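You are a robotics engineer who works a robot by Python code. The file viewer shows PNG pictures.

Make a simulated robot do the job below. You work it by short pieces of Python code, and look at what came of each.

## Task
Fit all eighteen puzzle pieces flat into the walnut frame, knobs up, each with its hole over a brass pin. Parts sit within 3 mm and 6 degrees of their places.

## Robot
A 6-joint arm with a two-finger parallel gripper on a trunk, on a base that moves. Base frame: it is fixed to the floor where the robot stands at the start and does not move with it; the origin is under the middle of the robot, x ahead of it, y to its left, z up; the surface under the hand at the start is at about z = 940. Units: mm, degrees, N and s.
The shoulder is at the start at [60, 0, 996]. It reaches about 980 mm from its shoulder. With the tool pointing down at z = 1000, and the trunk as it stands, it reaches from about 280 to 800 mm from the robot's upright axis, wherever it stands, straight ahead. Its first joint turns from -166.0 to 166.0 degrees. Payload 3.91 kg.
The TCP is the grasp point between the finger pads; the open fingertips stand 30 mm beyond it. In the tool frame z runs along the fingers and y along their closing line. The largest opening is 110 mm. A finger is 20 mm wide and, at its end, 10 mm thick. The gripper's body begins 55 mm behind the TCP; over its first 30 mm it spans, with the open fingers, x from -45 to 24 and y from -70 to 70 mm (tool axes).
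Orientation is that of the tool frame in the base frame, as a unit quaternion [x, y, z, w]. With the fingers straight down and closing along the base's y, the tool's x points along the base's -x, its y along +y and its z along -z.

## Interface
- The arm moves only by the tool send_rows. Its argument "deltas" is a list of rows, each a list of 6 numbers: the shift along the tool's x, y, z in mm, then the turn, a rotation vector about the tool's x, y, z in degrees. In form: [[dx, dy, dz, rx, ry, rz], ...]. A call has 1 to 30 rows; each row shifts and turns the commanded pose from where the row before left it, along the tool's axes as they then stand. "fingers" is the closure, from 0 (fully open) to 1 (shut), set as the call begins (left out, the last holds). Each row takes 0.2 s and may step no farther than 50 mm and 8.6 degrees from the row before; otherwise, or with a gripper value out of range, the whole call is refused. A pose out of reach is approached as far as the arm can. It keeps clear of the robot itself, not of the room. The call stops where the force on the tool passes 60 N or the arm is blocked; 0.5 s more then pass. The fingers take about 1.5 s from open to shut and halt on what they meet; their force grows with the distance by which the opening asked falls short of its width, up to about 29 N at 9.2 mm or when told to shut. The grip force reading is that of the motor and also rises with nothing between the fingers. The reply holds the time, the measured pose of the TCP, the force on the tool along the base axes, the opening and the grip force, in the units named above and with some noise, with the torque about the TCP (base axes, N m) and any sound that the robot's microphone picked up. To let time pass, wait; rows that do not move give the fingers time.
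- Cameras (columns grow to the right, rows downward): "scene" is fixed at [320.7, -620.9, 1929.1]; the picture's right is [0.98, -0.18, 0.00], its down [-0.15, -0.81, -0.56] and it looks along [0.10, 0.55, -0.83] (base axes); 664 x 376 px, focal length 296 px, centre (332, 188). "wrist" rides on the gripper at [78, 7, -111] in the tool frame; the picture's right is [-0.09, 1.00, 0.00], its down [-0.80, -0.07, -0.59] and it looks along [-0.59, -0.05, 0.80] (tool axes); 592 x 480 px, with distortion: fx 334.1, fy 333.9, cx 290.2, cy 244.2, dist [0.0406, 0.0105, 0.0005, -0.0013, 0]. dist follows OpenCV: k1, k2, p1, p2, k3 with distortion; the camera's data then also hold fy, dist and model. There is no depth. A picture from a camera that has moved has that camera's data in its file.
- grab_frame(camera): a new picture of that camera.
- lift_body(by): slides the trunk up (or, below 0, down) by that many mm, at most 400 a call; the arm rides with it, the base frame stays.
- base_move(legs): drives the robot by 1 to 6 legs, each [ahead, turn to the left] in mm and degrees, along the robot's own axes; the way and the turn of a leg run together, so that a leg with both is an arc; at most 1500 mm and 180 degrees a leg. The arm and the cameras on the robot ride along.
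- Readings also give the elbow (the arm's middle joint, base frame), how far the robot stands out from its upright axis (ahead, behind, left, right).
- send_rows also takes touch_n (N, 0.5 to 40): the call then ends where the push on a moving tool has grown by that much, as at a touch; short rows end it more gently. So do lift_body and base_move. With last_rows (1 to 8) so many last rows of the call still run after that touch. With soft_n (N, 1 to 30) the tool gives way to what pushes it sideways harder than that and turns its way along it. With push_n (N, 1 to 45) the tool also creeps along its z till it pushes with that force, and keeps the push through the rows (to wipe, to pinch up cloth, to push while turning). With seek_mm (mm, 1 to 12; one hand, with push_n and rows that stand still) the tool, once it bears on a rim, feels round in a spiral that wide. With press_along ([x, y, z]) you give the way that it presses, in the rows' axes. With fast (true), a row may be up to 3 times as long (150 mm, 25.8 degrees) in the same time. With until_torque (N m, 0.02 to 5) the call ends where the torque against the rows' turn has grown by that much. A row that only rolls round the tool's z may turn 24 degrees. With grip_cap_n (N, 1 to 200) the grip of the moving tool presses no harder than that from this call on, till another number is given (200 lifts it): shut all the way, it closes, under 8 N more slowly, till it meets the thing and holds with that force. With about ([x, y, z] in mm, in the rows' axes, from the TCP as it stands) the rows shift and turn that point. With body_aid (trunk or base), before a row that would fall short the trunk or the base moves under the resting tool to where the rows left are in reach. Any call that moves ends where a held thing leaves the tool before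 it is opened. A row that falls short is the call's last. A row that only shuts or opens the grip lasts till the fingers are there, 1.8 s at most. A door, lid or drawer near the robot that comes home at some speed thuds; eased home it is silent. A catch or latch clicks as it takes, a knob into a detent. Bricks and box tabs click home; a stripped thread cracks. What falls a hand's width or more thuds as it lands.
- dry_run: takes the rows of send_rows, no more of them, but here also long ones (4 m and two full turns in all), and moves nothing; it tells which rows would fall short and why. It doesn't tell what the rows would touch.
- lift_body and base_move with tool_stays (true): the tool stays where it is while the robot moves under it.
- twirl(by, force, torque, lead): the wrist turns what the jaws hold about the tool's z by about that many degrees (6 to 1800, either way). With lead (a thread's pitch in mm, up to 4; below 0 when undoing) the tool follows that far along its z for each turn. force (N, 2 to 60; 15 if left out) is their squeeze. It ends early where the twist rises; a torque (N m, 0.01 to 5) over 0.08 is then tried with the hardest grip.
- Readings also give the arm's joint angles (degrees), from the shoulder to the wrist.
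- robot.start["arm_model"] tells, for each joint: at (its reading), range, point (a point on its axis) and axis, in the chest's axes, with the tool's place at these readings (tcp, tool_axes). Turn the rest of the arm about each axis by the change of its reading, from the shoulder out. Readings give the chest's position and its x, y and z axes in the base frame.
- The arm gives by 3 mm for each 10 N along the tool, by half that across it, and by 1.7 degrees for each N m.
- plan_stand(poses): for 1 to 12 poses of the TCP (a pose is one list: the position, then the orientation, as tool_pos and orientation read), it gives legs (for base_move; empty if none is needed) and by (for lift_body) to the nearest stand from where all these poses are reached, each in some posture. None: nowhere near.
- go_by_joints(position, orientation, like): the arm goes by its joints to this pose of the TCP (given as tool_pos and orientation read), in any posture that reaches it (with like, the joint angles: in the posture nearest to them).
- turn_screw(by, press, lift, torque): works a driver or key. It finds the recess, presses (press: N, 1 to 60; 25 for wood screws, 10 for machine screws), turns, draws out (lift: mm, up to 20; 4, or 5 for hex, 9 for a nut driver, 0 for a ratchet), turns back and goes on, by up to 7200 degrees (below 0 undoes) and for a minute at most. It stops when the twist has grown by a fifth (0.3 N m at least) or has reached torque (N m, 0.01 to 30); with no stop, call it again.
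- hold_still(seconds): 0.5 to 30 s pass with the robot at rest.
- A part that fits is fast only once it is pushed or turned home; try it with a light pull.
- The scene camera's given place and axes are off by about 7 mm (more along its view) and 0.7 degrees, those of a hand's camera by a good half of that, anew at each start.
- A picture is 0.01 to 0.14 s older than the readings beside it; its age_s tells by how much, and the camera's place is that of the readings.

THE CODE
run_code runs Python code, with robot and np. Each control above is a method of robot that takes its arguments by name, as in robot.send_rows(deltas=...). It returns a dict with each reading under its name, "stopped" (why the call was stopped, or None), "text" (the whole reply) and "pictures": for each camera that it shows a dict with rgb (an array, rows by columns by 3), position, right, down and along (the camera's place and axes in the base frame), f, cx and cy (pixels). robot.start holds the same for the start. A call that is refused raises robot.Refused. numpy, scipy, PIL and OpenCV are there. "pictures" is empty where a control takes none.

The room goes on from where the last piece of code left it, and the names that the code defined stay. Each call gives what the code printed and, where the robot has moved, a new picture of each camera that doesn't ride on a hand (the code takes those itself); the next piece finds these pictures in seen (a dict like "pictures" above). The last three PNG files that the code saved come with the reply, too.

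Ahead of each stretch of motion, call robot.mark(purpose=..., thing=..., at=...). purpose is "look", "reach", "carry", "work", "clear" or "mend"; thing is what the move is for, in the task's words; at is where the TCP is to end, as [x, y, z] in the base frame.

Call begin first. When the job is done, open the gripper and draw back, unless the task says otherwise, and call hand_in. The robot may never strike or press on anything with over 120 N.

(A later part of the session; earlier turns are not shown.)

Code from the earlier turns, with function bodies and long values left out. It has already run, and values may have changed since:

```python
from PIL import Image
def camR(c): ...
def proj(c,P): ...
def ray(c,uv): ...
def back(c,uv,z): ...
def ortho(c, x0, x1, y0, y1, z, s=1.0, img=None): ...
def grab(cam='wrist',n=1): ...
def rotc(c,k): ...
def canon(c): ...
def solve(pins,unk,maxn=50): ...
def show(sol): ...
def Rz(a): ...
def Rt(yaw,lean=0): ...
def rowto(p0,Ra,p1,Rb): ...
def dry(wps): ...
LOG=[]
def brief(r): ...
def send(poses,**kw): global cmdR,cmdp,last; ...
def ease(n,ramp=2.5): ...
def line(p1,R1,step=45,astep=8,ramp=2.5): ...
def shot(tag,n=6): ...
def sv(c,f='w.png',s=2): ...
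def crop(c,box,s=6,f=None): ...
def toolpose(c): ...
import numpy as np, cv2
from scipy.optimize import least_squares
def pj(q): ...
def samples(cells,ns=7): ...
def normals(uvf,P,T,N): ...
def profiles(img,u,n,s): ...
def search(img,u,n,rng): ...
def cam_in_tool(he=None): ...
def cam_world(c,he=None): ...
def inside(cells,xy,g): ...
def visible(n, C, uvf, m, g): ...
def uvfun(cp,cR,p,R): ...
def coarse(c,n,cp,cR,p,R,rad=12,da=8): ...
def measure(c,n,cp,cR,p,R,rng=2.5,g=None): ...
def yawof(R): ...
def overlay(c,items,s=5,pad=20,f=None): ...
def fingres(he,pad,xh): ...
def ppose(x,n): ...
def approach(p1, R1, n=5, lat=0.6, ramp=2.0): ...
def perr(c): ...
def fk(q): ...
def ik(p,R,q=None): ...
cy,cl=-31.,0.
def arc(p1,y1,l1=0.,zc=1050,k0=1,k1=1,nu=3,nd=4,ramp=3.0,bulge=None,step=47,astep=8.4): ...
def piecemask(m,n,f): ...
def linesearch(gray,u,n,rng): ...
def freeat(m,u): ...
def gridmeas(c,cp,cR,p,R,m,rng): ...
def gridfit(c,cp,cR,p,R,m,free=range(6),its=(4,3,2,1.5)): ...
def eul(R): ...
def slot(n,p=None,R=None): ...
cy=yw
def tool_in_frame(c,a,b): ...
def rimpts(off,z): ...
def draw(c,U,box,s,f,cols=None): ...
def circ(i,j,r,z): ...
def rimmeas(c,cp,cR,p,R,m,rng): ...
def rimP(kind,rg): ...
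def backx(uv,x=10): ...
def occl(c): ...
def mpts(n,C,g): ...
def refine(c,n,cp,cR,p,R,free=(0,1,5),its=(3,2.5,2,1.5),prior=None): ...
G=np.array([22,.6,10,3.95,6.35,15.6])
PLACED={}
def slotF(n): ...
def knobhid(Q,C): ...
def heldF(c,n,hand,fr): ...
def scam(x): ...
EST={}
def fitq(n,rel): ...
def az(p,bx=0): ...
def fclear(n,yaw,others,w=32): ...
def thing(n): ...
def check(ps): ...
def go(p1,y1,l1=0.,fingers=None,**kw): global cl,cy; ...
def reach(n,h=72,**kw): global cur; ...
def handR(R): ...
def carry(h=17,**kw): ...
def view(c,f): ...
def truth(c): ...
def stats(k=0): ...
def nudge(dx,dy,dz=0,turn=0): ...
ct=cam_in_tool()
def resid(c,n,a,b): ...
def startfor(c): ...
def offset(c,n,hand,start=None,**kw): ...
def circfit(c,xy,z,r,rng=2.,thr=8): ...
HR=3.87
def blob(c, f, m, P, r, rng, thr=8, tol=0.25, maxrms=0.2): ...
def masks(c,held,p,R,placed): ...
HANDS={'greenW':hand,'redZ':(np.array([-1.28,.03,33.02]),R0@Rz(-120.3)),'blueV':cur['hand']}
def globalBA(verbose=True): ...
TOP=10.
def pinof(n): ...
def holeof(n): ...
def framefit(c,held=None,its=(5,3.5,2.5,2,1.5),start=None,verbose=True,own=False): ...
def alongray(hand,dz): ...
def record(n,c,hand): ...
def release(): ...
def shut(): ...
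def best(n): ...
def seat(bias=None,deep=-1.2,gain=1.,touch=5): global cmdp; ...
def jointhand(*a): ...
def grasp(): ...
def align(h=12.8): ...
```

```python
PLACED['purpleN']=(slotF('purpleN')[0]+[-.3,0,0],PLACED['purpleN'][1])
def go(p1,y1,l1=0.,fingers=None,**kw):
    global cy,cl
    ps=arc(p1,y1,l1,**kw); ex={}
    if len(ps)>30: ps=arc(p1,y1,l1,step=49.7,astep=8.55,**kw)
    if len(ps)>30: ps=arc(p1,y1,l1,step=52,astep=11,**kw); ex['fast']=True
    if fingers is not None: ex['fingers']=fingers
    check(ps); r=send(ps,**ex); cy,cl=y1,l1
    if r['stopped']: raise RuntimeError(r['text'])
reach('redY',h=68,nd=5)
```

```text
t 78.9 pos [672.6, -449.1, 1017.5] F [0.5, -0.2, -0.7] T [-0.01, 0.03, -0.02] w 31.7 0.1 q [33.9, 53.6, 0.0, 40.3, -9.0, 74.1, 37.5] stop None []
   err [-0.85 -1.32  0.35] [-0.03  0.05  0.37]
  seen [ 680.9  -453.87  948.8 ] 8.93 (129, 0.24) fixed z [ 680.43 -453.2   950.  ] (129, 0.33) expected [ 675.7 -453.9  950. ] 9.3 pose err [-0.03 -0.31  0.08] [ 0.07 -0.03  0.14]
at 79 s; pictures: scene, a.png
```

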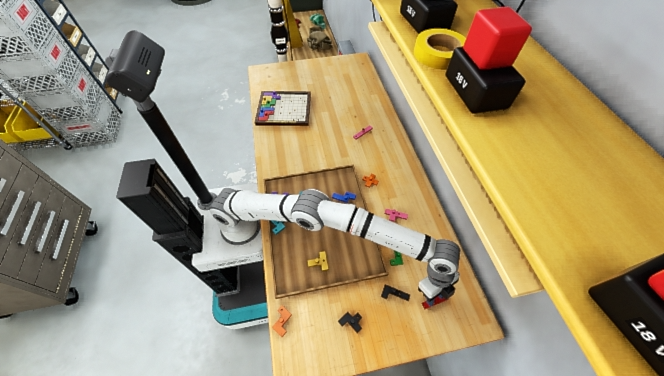

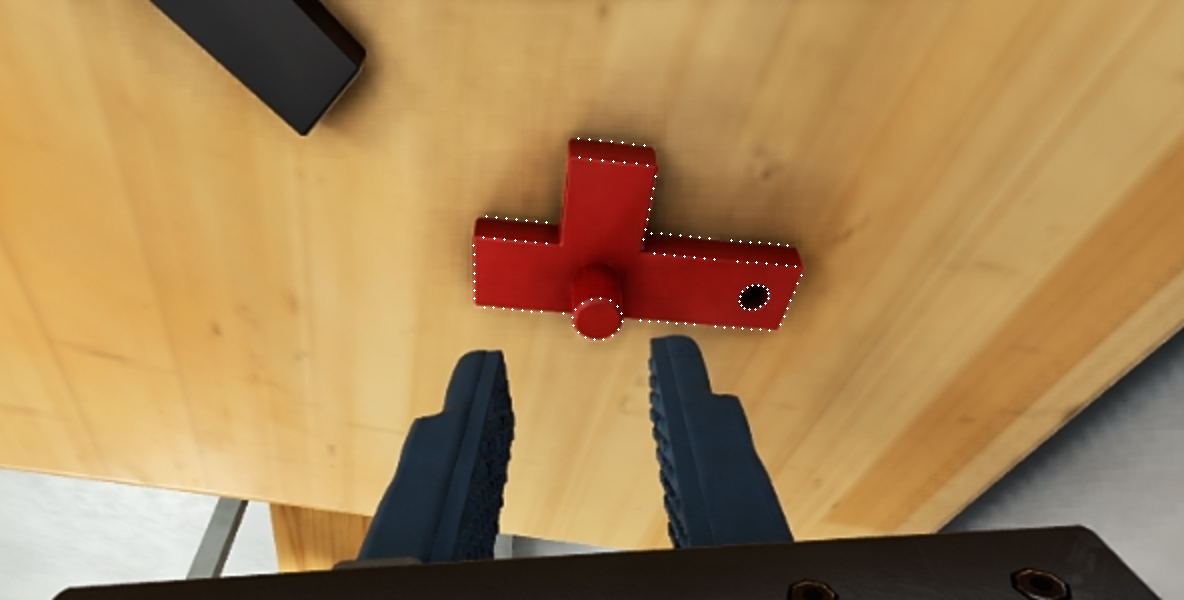

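```python
cur['p'][2]-=.6
grasp(); carry(nu=5,h=16)
```

```text
t 80.0 pos [679.0, -448.1, 984.9] F [-0.4, -0.2, 1.1] T [-0.01, 0.01, 0.01] w 31.7 0.1 q [33.5, 54.6, 0.0, 43.4, -9.3, 70.0, 38.5] stop None []
   err [ 0.28 -0.62  1.24] [-0.03  0.05  0.37]
  before grip [ 1.9  -0.6  36.06] (110, 0.31)
t 81.0 pos [679.1, -448.2, 984.8] F [0.5, 0.0, -0.4] T [-0.03, -0.01, 0.02] w 11.7 28.7 q [33.5, 54.7, 0.0, 43.2, -9.3, 70.1, 38.8] stop None []
   err [ 0.38 -0.72  1.14] [ 0.11 -0.23 -0.01]
  in hand [ 1.93  0.02 36.23] [-0.12  0.06 79.08] (112, 0.31)
t 87.3 pos [340.3, 627.3, 1015.6] F [0.3, -0.3, -0.7] T [0.02, 0.0, 0.01] w 11.7 29.6 q [-64.1, 37.6, 0.0, 69.9, 7.2, 59.0, -27.7] stop None []
   err [0.36 0.3  1.41] [ 0.03 -0.09 -0.2 ]
  now in hand [ 1.85  0.13 36.25] 79.15 (112, 0.64) | free z [ 2.28 -0.07 35.11] (112, 0.54)
  joint [ 2.15  0.04 35.64] 79.11
  frame: d [-0.09  0.88  0.58 -0.14 -0.21 -0.04] n [119, 51, 1, 0] rms 0.14 sd [0.02 0.03 0.05 0.08 0.03 0.02]
  offset from seat (frame axes) [ 0.41 -1.31 16.43] turn [ 0.25 -0.06 -0.32] | true-cmd [ 1.7  -1.78  1.21]
at 87 s; pictures: scene, b.png
```

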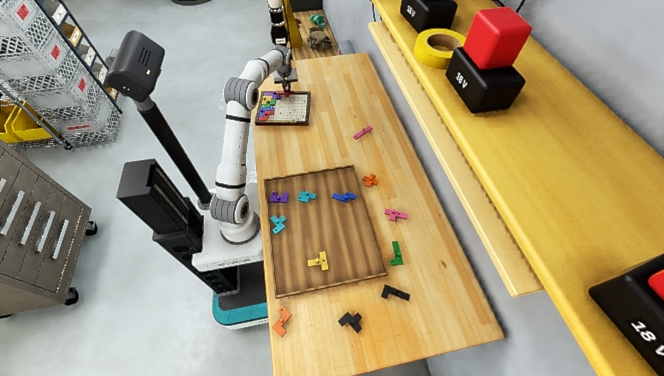

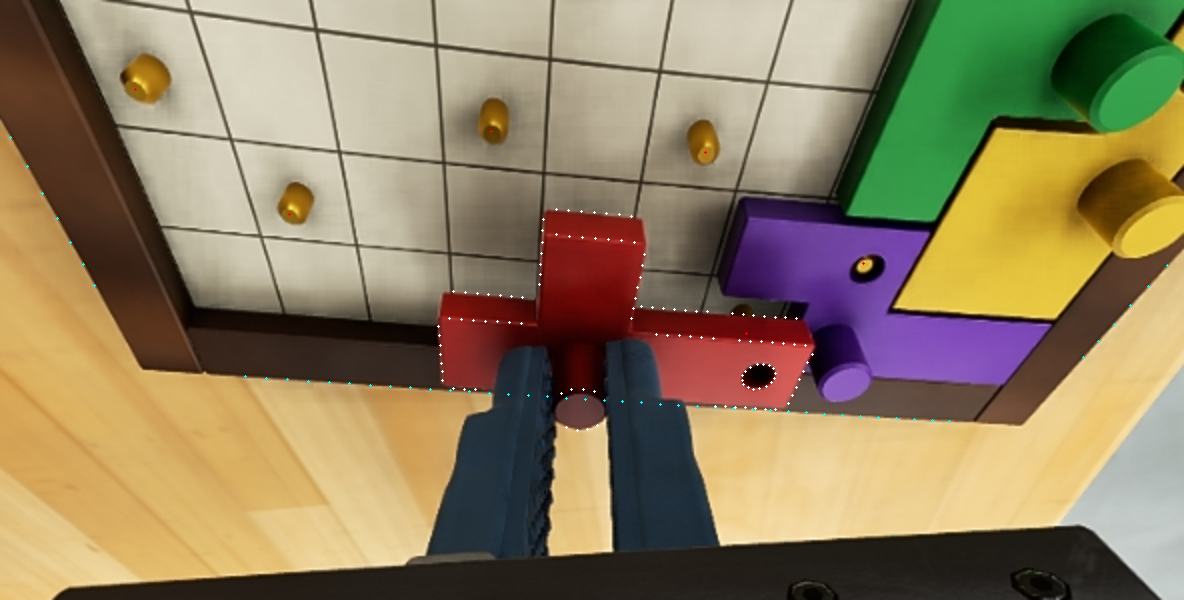

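```python
n='redY'
for c in(cur['cg'],cur['c']):
    resid(c,n,*cur['hand']); a,b,q=refine(c,n,*ct,*cur['hand'],free=range(6)); print(a.round(2),eul(Rt(0,cl)@b),q)
Image.fromarray(np.vstack([overlay(c,[(n,*ct,*cur['hand'])],6,pad=10) for c in(cur['cg'],cur['c'])])).save('w.png')
```

```text
redY_grip {(0, 0, -1, 0, 3): (7, -0.06), (0, 0, 0, -1, 1): (10, -0.21), (0, 0, 1, 0, 1): (7, 0.47), (0, 0, 1, 0, 5): (7, -0.36), (0, 1, 0, 1, 1): (20, 0.56), (0, 1, 0, 1, 3): (7, 0.58), (1, 1, -1, 0, 1): (5, -0.14), (1, 1, 0, 1, 1): (20, -0.23), (1, 1, 0, 1, 3): (7, -0.37), (2, 0): (8, -0.62), (2, 1): (8, 0.06), (3, 0): (4, -0.42), (3, 1): (1, 0.53)}
[ 2.02  0.15 35.89] [-0.15  0.72 78.64] (106, 0.24)
redY_over {(0, 0, -1, 0, 3): (7, 0.79), (0, 0, 0, -1, 1): (10, 1.57), (0, 0, 1, 0, 1): (7, 0.55), (0, 0, 1, 0, 5): (7, 0.01), (0, 1, 0, 1, 1): (20, 0.52), (0, 1, 0, 1, 3): (7, -0.33), (1, 1, -1, 0, 1): (5, -0.09), (1, 1, 0, 1, 1): (20, -0.15), (1, 1, 0, 1, 3): (7, -0.25), (2, 0): (8, -0.26), (2, 1): (8, 0.22), (3, 0): (4, -0.51)}
[ 2.43  0.07 34.42] [-2.22  1.18 78.58] (106, 0.37)
at 87 s; pictures: w.png
```

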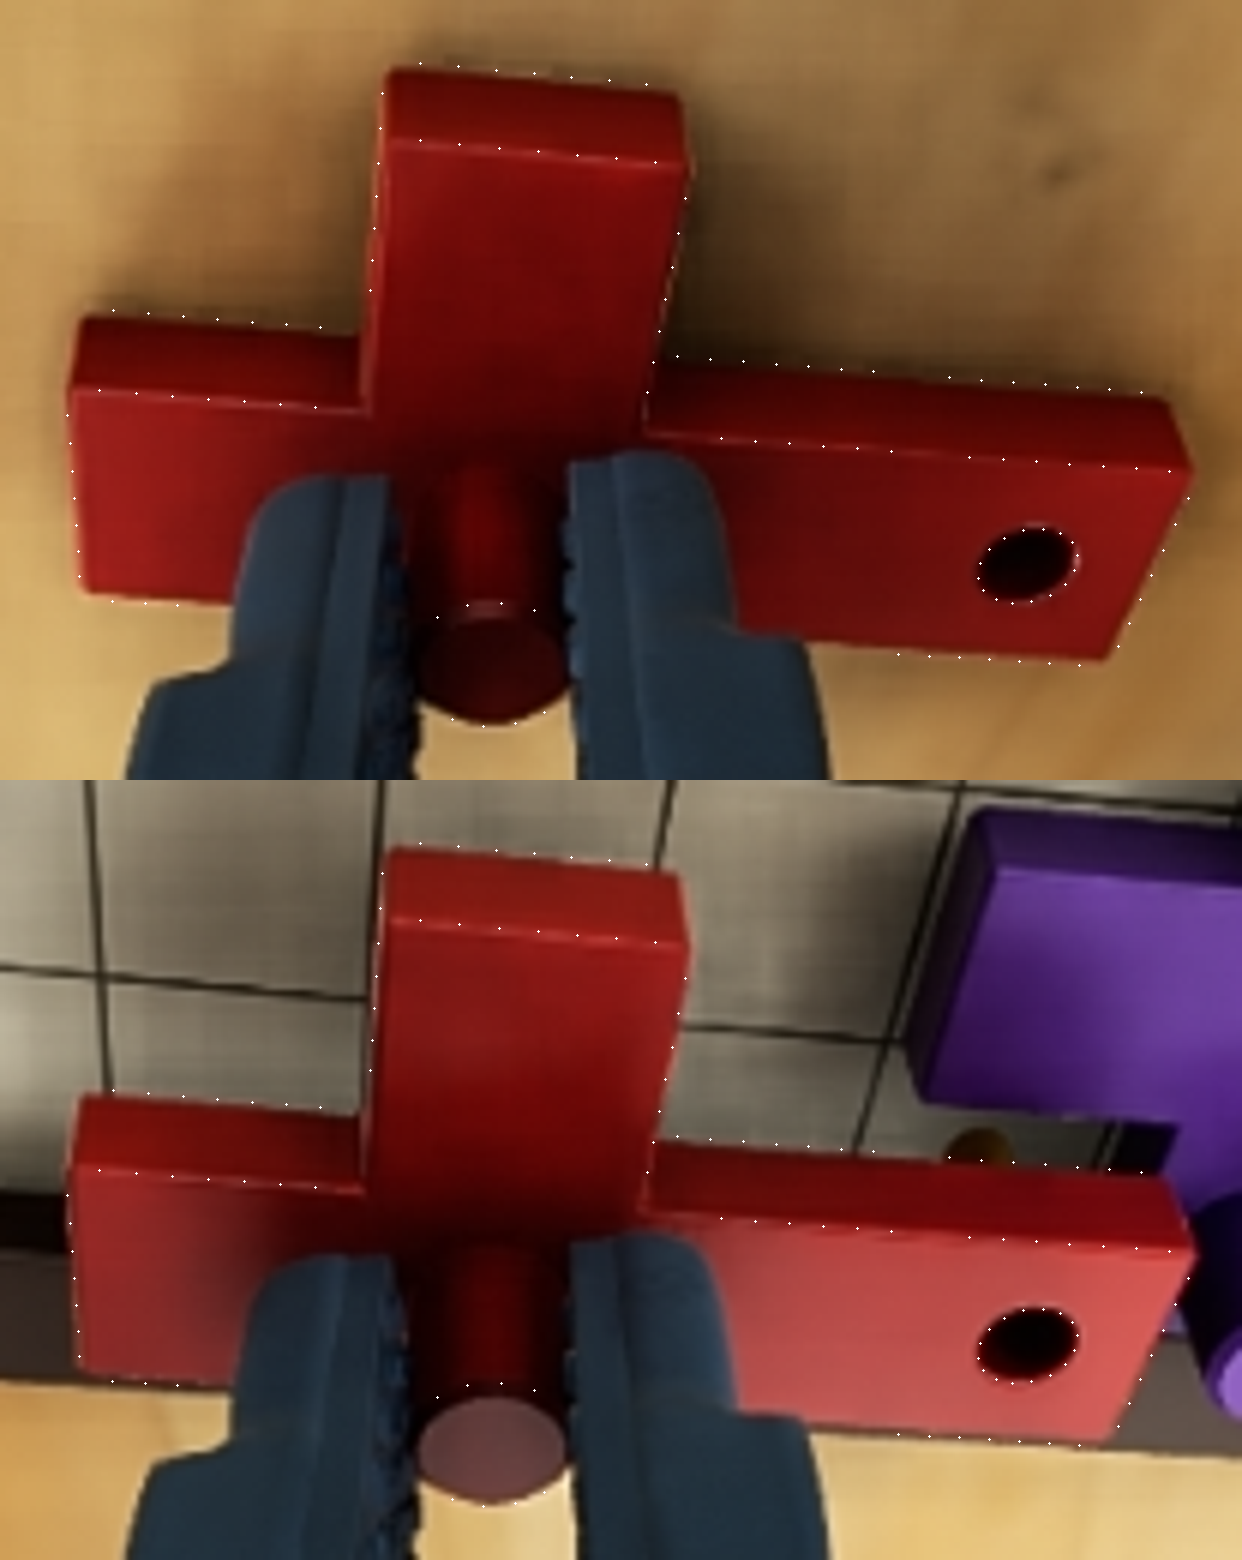

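```python
cur['hand']=(cur['hand'][0],cur['hand'][1]@Rz(-.2)); cur['rv'][2]-=.2
r=seat(gain=.75); print(cur['ok'])
```

```text
aim [ 0.   -0.3  -0.08] least gap 0.82
t 88.8 pos [341.6, 627.9, 999.5] F [0.6, 0.5, 0.0] T [0.04, 0.04, 0.0] w 11.7 29.0 q [-64.0, 38.5, 0.0, 71.2, 7.5, 56.9, -28.6] stop None []
   err [1.8  0.09 2.94] [ 0.03 -0.14 -0.14]
  frame: d [-0.69  0.71  0.12 -0.12 -0.13 -0.02] n [113, 52, 2, 1] rms 0.2 sd [0.02 0.03 0.05 0.06 0.03 0.02]
  offset from seat (frame axes) [ 0.48 -0.32 -0.73] turn [ 0.27 -0.01 -0.02] | true-cmd [ 2.21 -1.65  1.68]
True
at 89 s; pictures: scene, b.png
```

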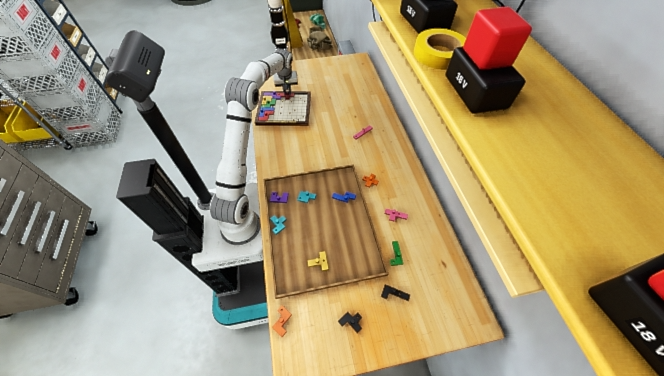

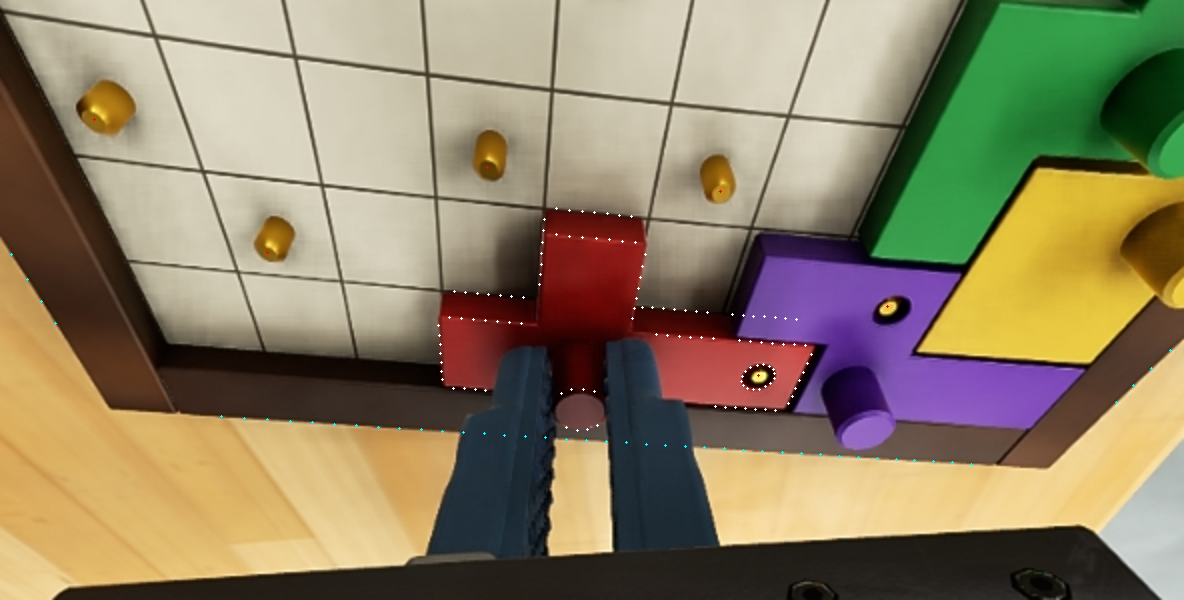

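```python
def holes():
    seq=list(PLACED); D={n:[] for n in seq}
    for c in LOG:
        if 'fr' not in c: continue
        n,st=c['tag'].split('_'); n='greenW' if n in('W','F') else n
        if st=='rel': continue
        if 'holes' not in c:
            pl=seq[:seq.index(n)] if n in seq else seq; p,R=c['fr']; cm=cam_world(c); mo,m0,m=masks(c,(n,*(HANDS[n] if n in HANDS else cur['hand'])),p,R,[]); f=uvfun(*cm,p,R); C=R.T@(cm[0]-p); c['holes']={}
            for k in pl+([n] if st in('set','ndg') and c['tag']!='redZ_set' else []):
                P=np.r_[pinof(k),TOP]
                if ((R@P+p-cm[0])@cm[1].T)[2]<60 or knobhid(P[None],C)[0]: continue
                u=blob(c,f,mo if k==n else m0,P,HR,2.5)
                if u is None: continue
                J=np.stack([f(P+d)-f(P) for d in np.eye(3)[:2]],1); c['holes'][k]=(np.linalg.solve(J,u-f(P)),(C-P)[:2]/(C-P)[2])
        for k,v in c['holes'].items():
            if k in D: D[k].append(v)
    out={}
    for k,v in D.items():
        if v: w=np.array([1/(.15+s@s) for d,s in v]); d=np.array([d for d,s in v]); out[k]=(w@d/w.sum(),w.sum(),d)
    return out
def update(verbose=True):
    for k,(m_,w,d) in holes().items():
        old=holeof(k)-pinof(k); REC.setdefault(k,old); new=(m_*w+REC[k]*2)/(w+2); PLACED[k]=(PLACED[k][0]+np.r_[new-old,0],PLACED[k][1])
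        if verbose: print('  ',k,'hole at placing',REC[k].round(2),'seen',m_.round(2),len(d),d.std(0).round(2))
REC={}
release(); update(); reach('blackL')
```

```text
t 89.6 pos [341.7, 628.0, 999.1] F [0.6, 0.0, -0.4] T [-0.01, 0.04, -0.02] w 31.8 0.1 q [-64.0, 38.5, 0.0, 71.2, 7.5, 56.9, -28.6] stop None []
   err [1.9  0.19 2.54] [ 0.03 -0.14 -0.14]
  placed redY [ 0.55 -0.93 -0.  ] -0.02
   greenW hole at placing [ 0.22 -0.39] seen [-0.01 -0.26] 7 [0.12 0.18]
   redZ hole at placing [ 0.53 -0.28] seen [0.09 0.16] 1 [0. 0.]
   blueV hole at placing [-0.12  0.5 ] seen [-0.16  0.3 ] 6 [0.04 0.22]
   yellowP hole at placing [-0.03  0.39] seen [-0.1   0.25] 1 [0. 0.]
   purpleN hole at placing [-0.25  0.  ] seen [-0.34 -0.16] 1 [0. 0.]
t 95.7 pos [564.6, -395.9, 1022.6] F [-0.1, -0.6, 0.0] T [0.0, -0.01, 0.0] w 31.8 0.1 q [38.2, 37.5, 0.0, 68.0, 0.3, 74.4, -88.2] stop None []
   err [-0.05 -0.07  0.6 ] [ 0.15 -0.06 -0.1 ]
  seen [ 570.5  -397.    950.16] -34.43 (119, 0.23) fixed z [ 570.54 -396.97  950.  ] (119, 0.24) expected [ 564.7 -395.8  950. ] -34.7 pose err [ 0.71 -0.08  0.93] [ 0.05 -0.29 -0.14]
at 96 s; pictures: scene, c.png, a.png
```

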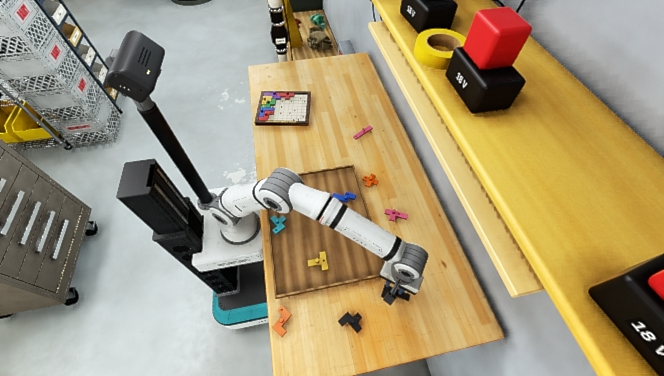

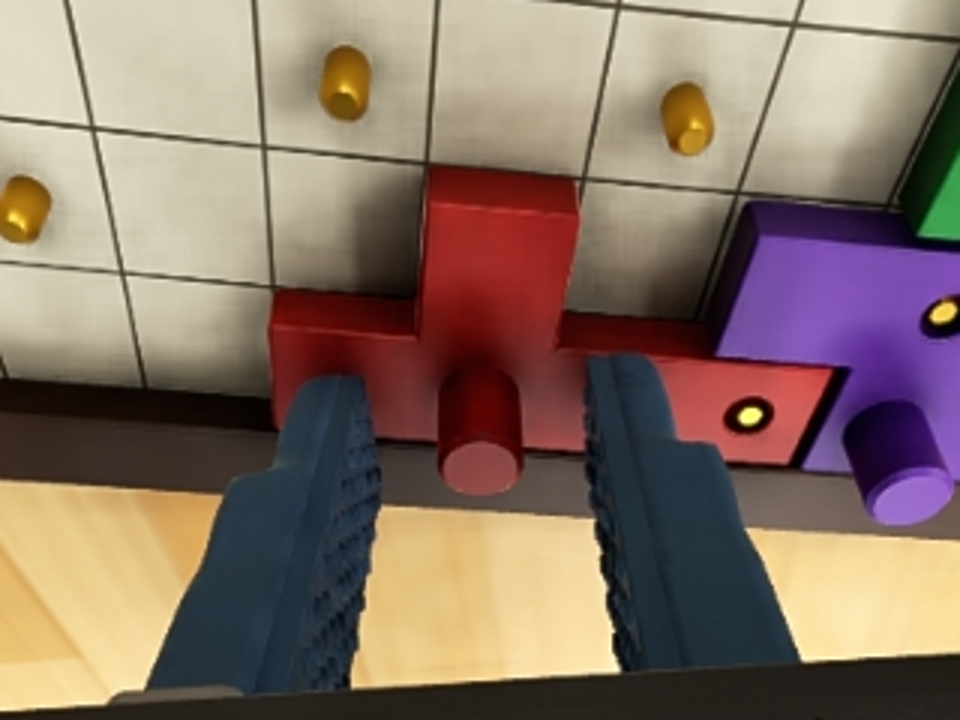

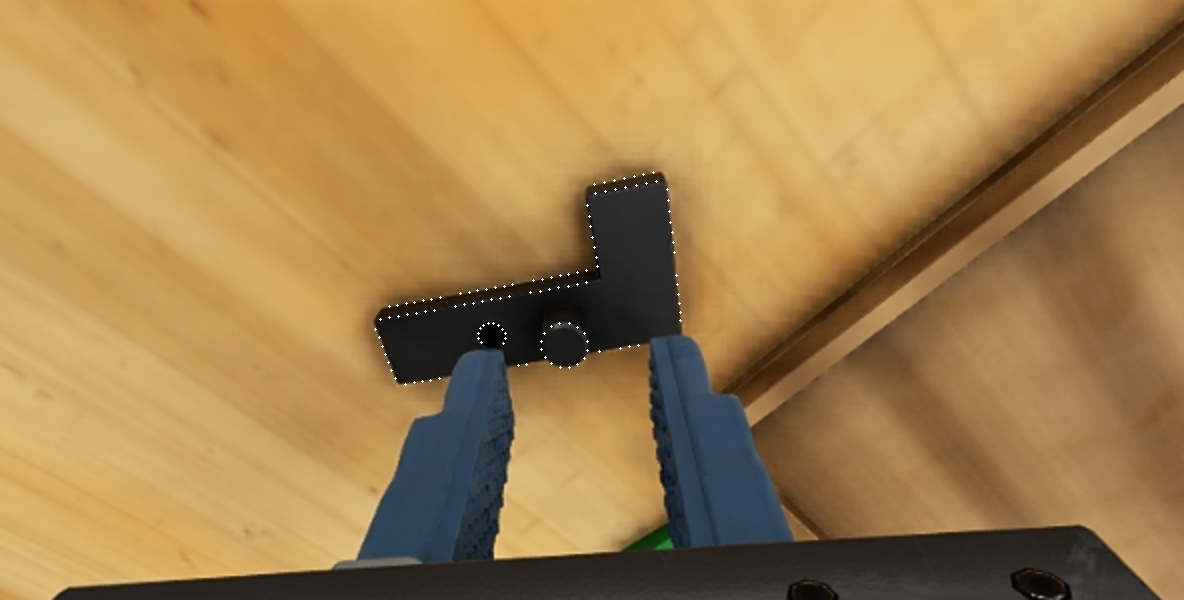

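```python
def jointhand(n,cs,hand,zprior):
    ct=cam_in_tool(); p0,Rb=hand; x=np.zeros(4); pose=lambda x:(p0+Rb@x[:3],Rb@Rz(x[3])); z0=(Rb.T@(zprior-p0))[2]
    for rng in(1.5,1.25):
        p,R=pose(x); ms=[measure(c,n,*ct,p,R,rng) for c in cs]; P,wt=mpts(n,R.T@(ct[0]-p),G)
        x=least_squares(lambda x:np.concatenate([((uvfun(*ct,*pose(x))(P[i])-e)*nn).sum(1)*wt[i] for i,e,nn in ms]+[[(x[2]-z0)*.7]]),x,loss='cauchy',f_scale=.3).x
    return alongray(pose(x),.3)
for n in('greenL','blackF','yellowT','pinkY','orangeZ','blueN','orangeX','pinkI'): EST[n]=(EST[n][0]+[3 if n=='greenL' else 5 if EST[n][0][1]<-100 else 3,0,0],EST[n][1])
FB=np.array([-1.8,1.3,-1.3])
grasp(); carry(h=16)
```

```text
t 96.9 pos [569.9, -396.8, 984.2] F [0.4, -0.4, 1.0] T [0.06, 0.0, 0.01] w 31.8 0.0 q [38.0, 39.5, 0.0, 70.5, 0.3, 69.9, -88.0] stop None []
   err [0.11 0.13 1.18] [ 0.15 -0.06 -0.1 ]
  before grip [ 0.46  0.14 34.61] (95, 0.26)
t 97.6 pos [568.9, -396.6, 984.8] F [-0.1, 0.4, 0.0] T [0.0, 0.02, 0.01] w 11.9 28.9 q [38.0, 39.5, 0.0, 70.4, 0.2, 70.0, -88.0] stop None []
   err [-0.89  0.33  1.78] [ 0.15 -0.06 -0.1 ]
  in hand [-0.19  0.22 35.06] [ -0.16   0.17 -84.33] (101, 0.24)
t 103.6 pos [422.2, 597.2, 1015.3] F [0.4, -0.1, -0.9] T [-0.01, 0.03, 0.01] w 11.9 29.2 q [-58.9, 48.7, 0.0, 48.7, -0.2, 82.3, 76.3] stop None []
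   err [1.01 1.87 1.54] [ 0.17 -0.37  0.18]
  now in hand [-0.33  0.37 35.06] -84.17 (98, 0.36) | free z [-0.08  0.39 34.43] (97, 0.29)
  joint [-0.07  0.27 34.65] -84.27
  frame: d [ 0.5  -0.81  0.19 -0.13  0.36 -0.14] n [189, 53, 0, 0] rms 0.13 sd [0.03 0.03 0.11 0.05 0.08 0.02]
  offset from seat (frame axes) [-0.6   0.89 16.72] turn [ 0.41 -0.51  0.17] | true-cmd [ 1.07 -0.46  1.61]
at 104 s; pictures: scene, b.png
```

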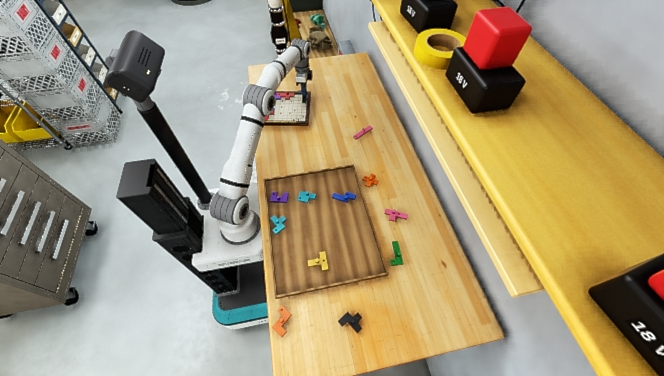

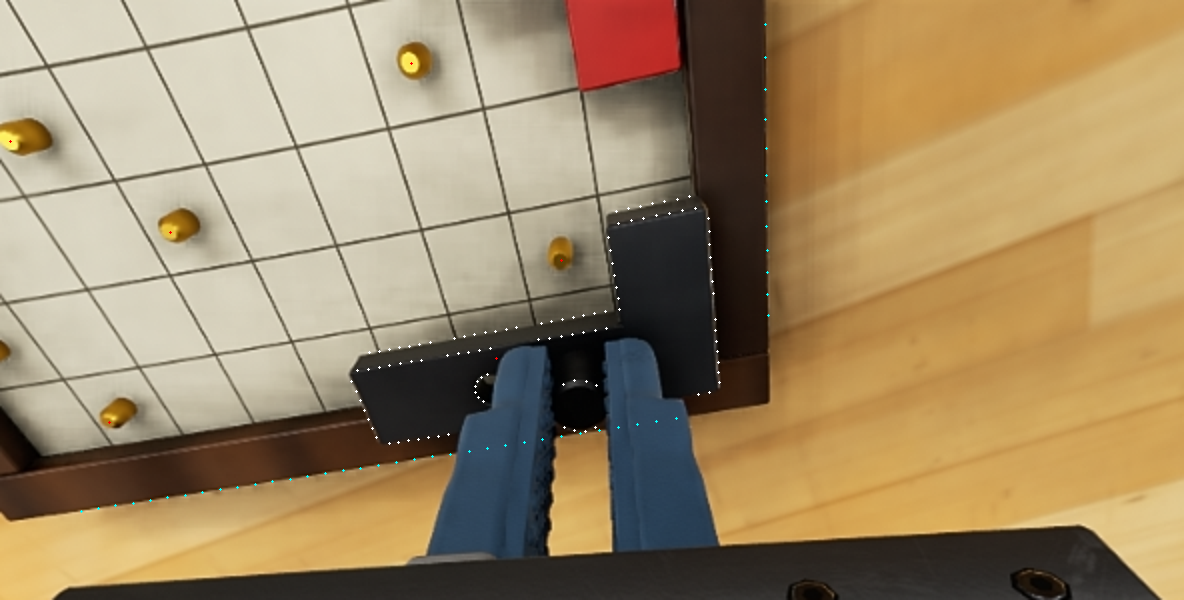

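```python
r=seat(gain=.8); print(cur['ok'])
if cur['ok']: release(); update(False); reach('orangeX')
```

```text
aim [-0.29 -0.22  0.03] least gap 0.81
t 105.1 pos [422.1, 595.2, 998.5] F [-0.1, 0.7, -0.4] T [0.04, -0.03, 0.02] w 11.9 28.8 q [-58.8, 48.7, 0.0, 51.4, -0.2, 79.8, 76.3] stop None []
   err [0.84 0.78 2.66] [ 0.08 -0.24  0.27]
  frame: d [ 0.17 -0.32 -0.91 -0.22  0.42 -0.08] n [164, 56, 0, 0] rms 0.14 sd [0.03 0.03 0.1  0.05 0.07 0.02]
  offset from seat (frame axes) [ 0.03 -0.55 -0.1 ] turn [ 0.35 -0.51  0.17] | true-cmd [ 1.34 -1.05  2.71]
True
t 105.9 pos [422.2, 595.3, 998.3] F [0.2, 0.3, 0.0] T [0.0, 0.02, -0.01] w 31.6 0.1 q [-58.8, 48.7, 0.0, 51.3, -0.2, 79.8, 76.8] stop None []
   err [0.94 0.88 2.46] [-0.04 -0.23 -0.32]
  placed blackL [-0.02 -0.54 -0.  ] 0.17
t 109.8 pos [614.2, 51.1, 1022.5] F [-0.6, -0.1, -0.5] T [0.01, -0.02, -0.02] w 31.6 0.0 q [-5.3, 24.7, 0.0, 89.3, 0.1, 65.8, 55.5] stop None []
   err [0.5 1.  0.5] [ 0.06 -0.15 -0.41]
  seen [615.03  49.91 949.46] 52.32 (113, 0.2) fixed z [614.93  50.06 950.  ] (112, 0.24) expected [613.7  50.1 950. ] 52.8 pose err [0.68 0.96 0.03] [ 0.02 -0.2  -0.35]
at 110 s; pictures: scene, b.png, c.png, a.png
```

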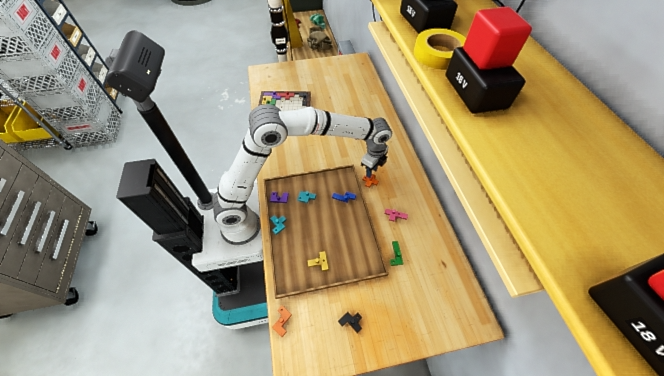

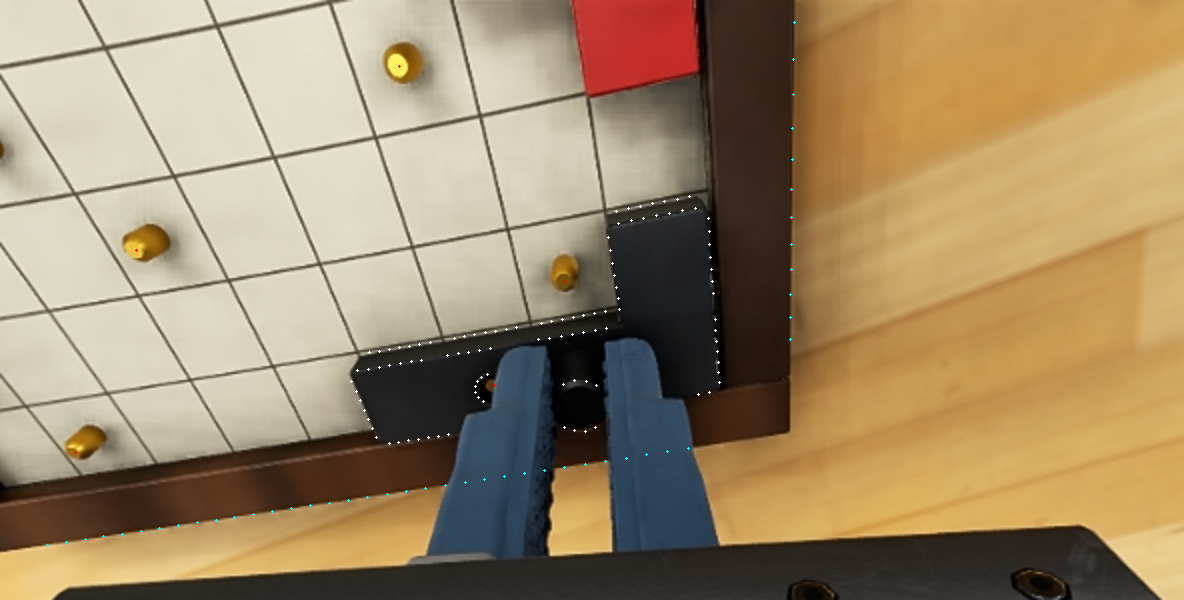

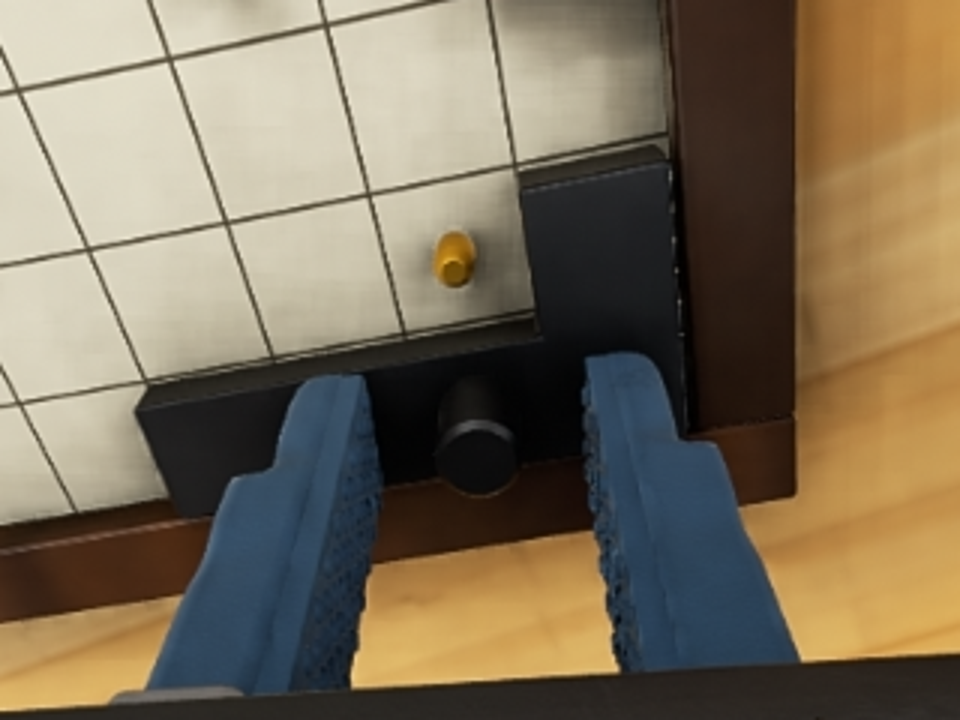

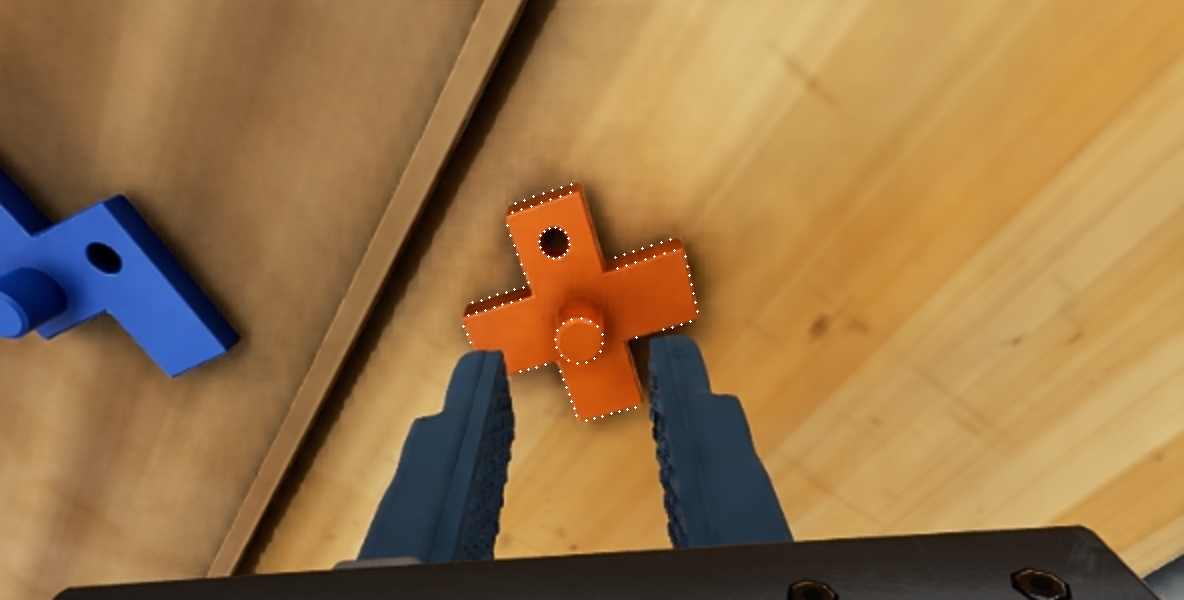

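```python
FB=np.array([-1.6,1.1,-1.6])
grasp(); carry(h=16); update()
```

```text
t 110.9 pos [613.8, 50.6, 984.0] F [0.2, 1.0, 0.2] T [0.03, 0.01, -0.01] w 31.6 0.0 q [-5.2, 26.6, 0.0, 92.5, 0.1, 60.6, 55.4] stop None []
   err [-0.55  1.66  0.77] [ 0.06 -0.15 -0.31]
  before grip [-0.89  1.01 34.69] (84, 0.32)
t 111.7 pos [614.2, 49.6, 985.5] F [0.3, -0.2, 1.2] T [-0.03, -0.03, -0.04] w 12.0 29.6 q [-5.2, 26.6, 0.0, 92.4, 0.1, 60.7, 55.4] stop None []
   err [-0.15  0.66  2.27] [ 0.11 -0.3  -0.41]
  in hand [-0.48  0.14 35.05] [  0.19   0.09 103.12] (91, 0.33)
t 118.1 pos [380.0, 604.8, 1015.7] F [-0.4, -0.7, -0.8] T [-0.03, -0.04, 0.03] w 11.9 29.0 q [-62.2, 46.0, 0.0, 53.9, -0.2, 80.1, -92.6] stop None []
   err [0.93 0.55 2.25] [-0.16 -0.2  -0.2 ]
  now in hand [-0.55 -0.14 35.05] 102.58 (89, 0.26) | free z [-0.53 -0.14 34.98] (89, 0.26)
  joint [-0.35 -0.11 34.58] 102.67
  frame: d [-0.26 -0.41  0.42 -0.03 -0.51 -0.05] n [257, 17, 1, 1] rms 0.22 sd [0.04 0.03 0.09 0.04 0.04 0.02]
  offset from seat (frame axes) [ 0.83  0.61 16.55] turn [ 0.12  0.05 -0.71] | true-cmd [ 2.46 -0.9   1.67]
   greenW hole at placing [ 0.22 -0.39] seen [-0.01 -0.26] 7 [0.12 0.18]
   redZ hole at placing [ 0.53 -0.28] seen [0.09 0.16] 1 [0. 0.]
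   blueV hole at placing [-0.12  0.5 ] seen [-0.16  0.3 ] 6 [0.04 0.22]
   yellowP hole at placing [-0.03  0.39] seen [-0.1   0.25] 1 [0. 0.]
   purpleN hole at placing [-0.25  0.  ] seen [-0.34 -0.16] 1 [0. 0.]
   blackL hole at placing [ 0.05 -0.54] seen [ 0.   -0.86] 1 [0. 0.]
at 118 s; pictures: scene, b.png
```

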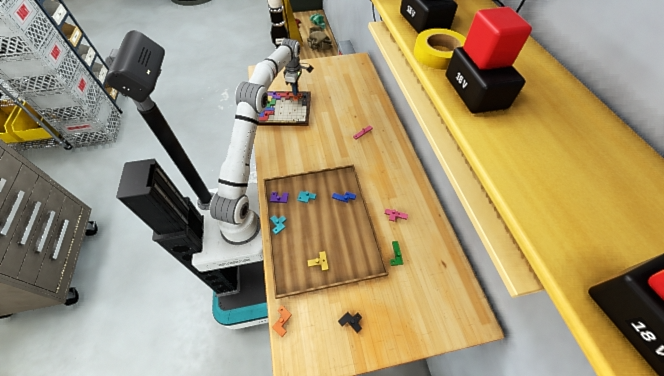

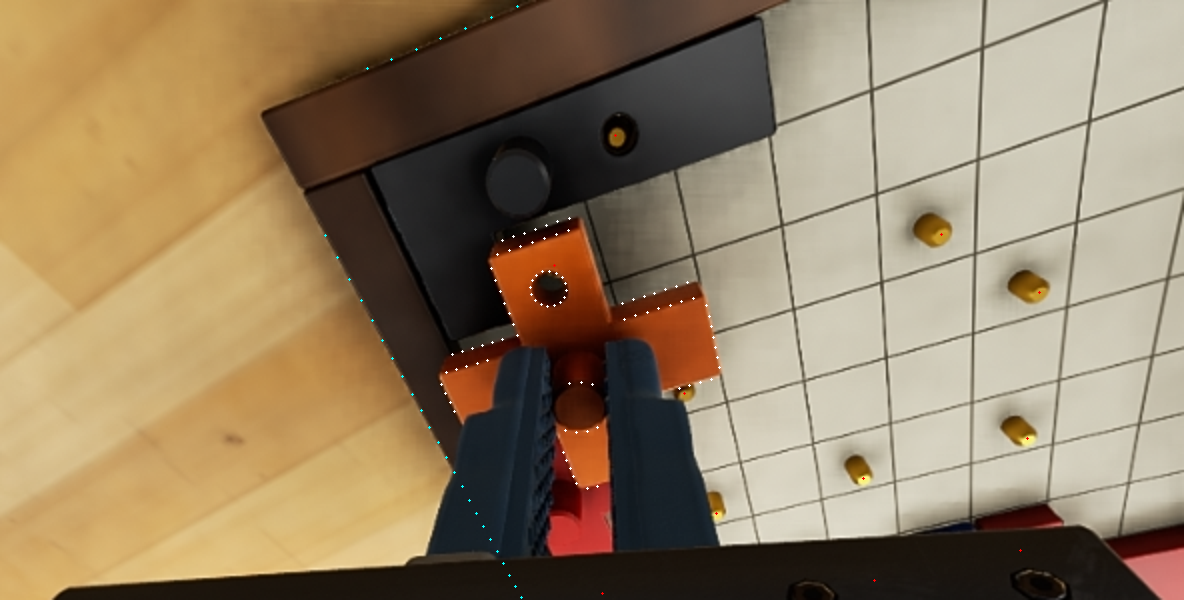

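```python
r=seat(gain=.85,deep=-1.5); print(cur['ok'])
if cur['ok']: release(); update(False); reach('tealP')
```

```text
aim [ 0.14 -0.37  0.05] least gap 0.63
t 119.5 pos [379.2, 603.8, 998.9] F [0.4, 0.7, 1.1] T [-0.01, 0.05, 0.01] w 11.9 29.1 q [-62.2, 46.0, 0.0, 56.3, -0.1, 77.6, -93.1] stop None []
   err [0.87 0.24 3.49] [ 0.09 -0.14 -0.24]
  frame: d [-0.14  0.02 -1.6  -0.06 -0.51  0.03] n [211, 18, 2, 1] rms 0.21 sd [0.04 0.02 0.08 0.05 0.04 0.02]
  offset from seat (frame axes) [-0.07 -0.59  0.53] turn [ 0.25  0.13 -0.24] | true-cmd [ 2.11 -1.28  3.7 ]
True
t 120.3 pos [379.0, 604.7, 997.9] F [0.3, 0.1, 1.3] T [0.01, 0.01, 0.04] w 31.8 0.0 q [-62.2, 46.1, 0.0, 56.3, -0.1, 77.7, -93.1] stop None []
   err [0.67 1.14 2.49] [-0.11  0.02 -0.24]
  placed orangeX [-0.32 -0.5   0.  ] -0.24
t 124.3 pos [347.1, 24.3, 1029.9] F [0.4, 0.2, -0.9] T [0.0, -0.01, 0.02] w 31.8 0.1 q [-4.8, -12.2, 0.0, 133.7, 0.0, 58.6, -64.9] stop None []
   err [-0.2  1.2  2.9] [ 0.09  0.07 -0.36]
  seen [349.32  21.35 955.37] -26.31 (105, 0.21) fixed z [349.35  21.45 955.  ] (105, 0.21) expected [347.3  23.1 955. ] -26.5 pose err [-0.06 -0.73  1.84] [-0.01 -0.1  -0.42]
at 124 s; pictures: scene, b.png, c.png, a.png
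```

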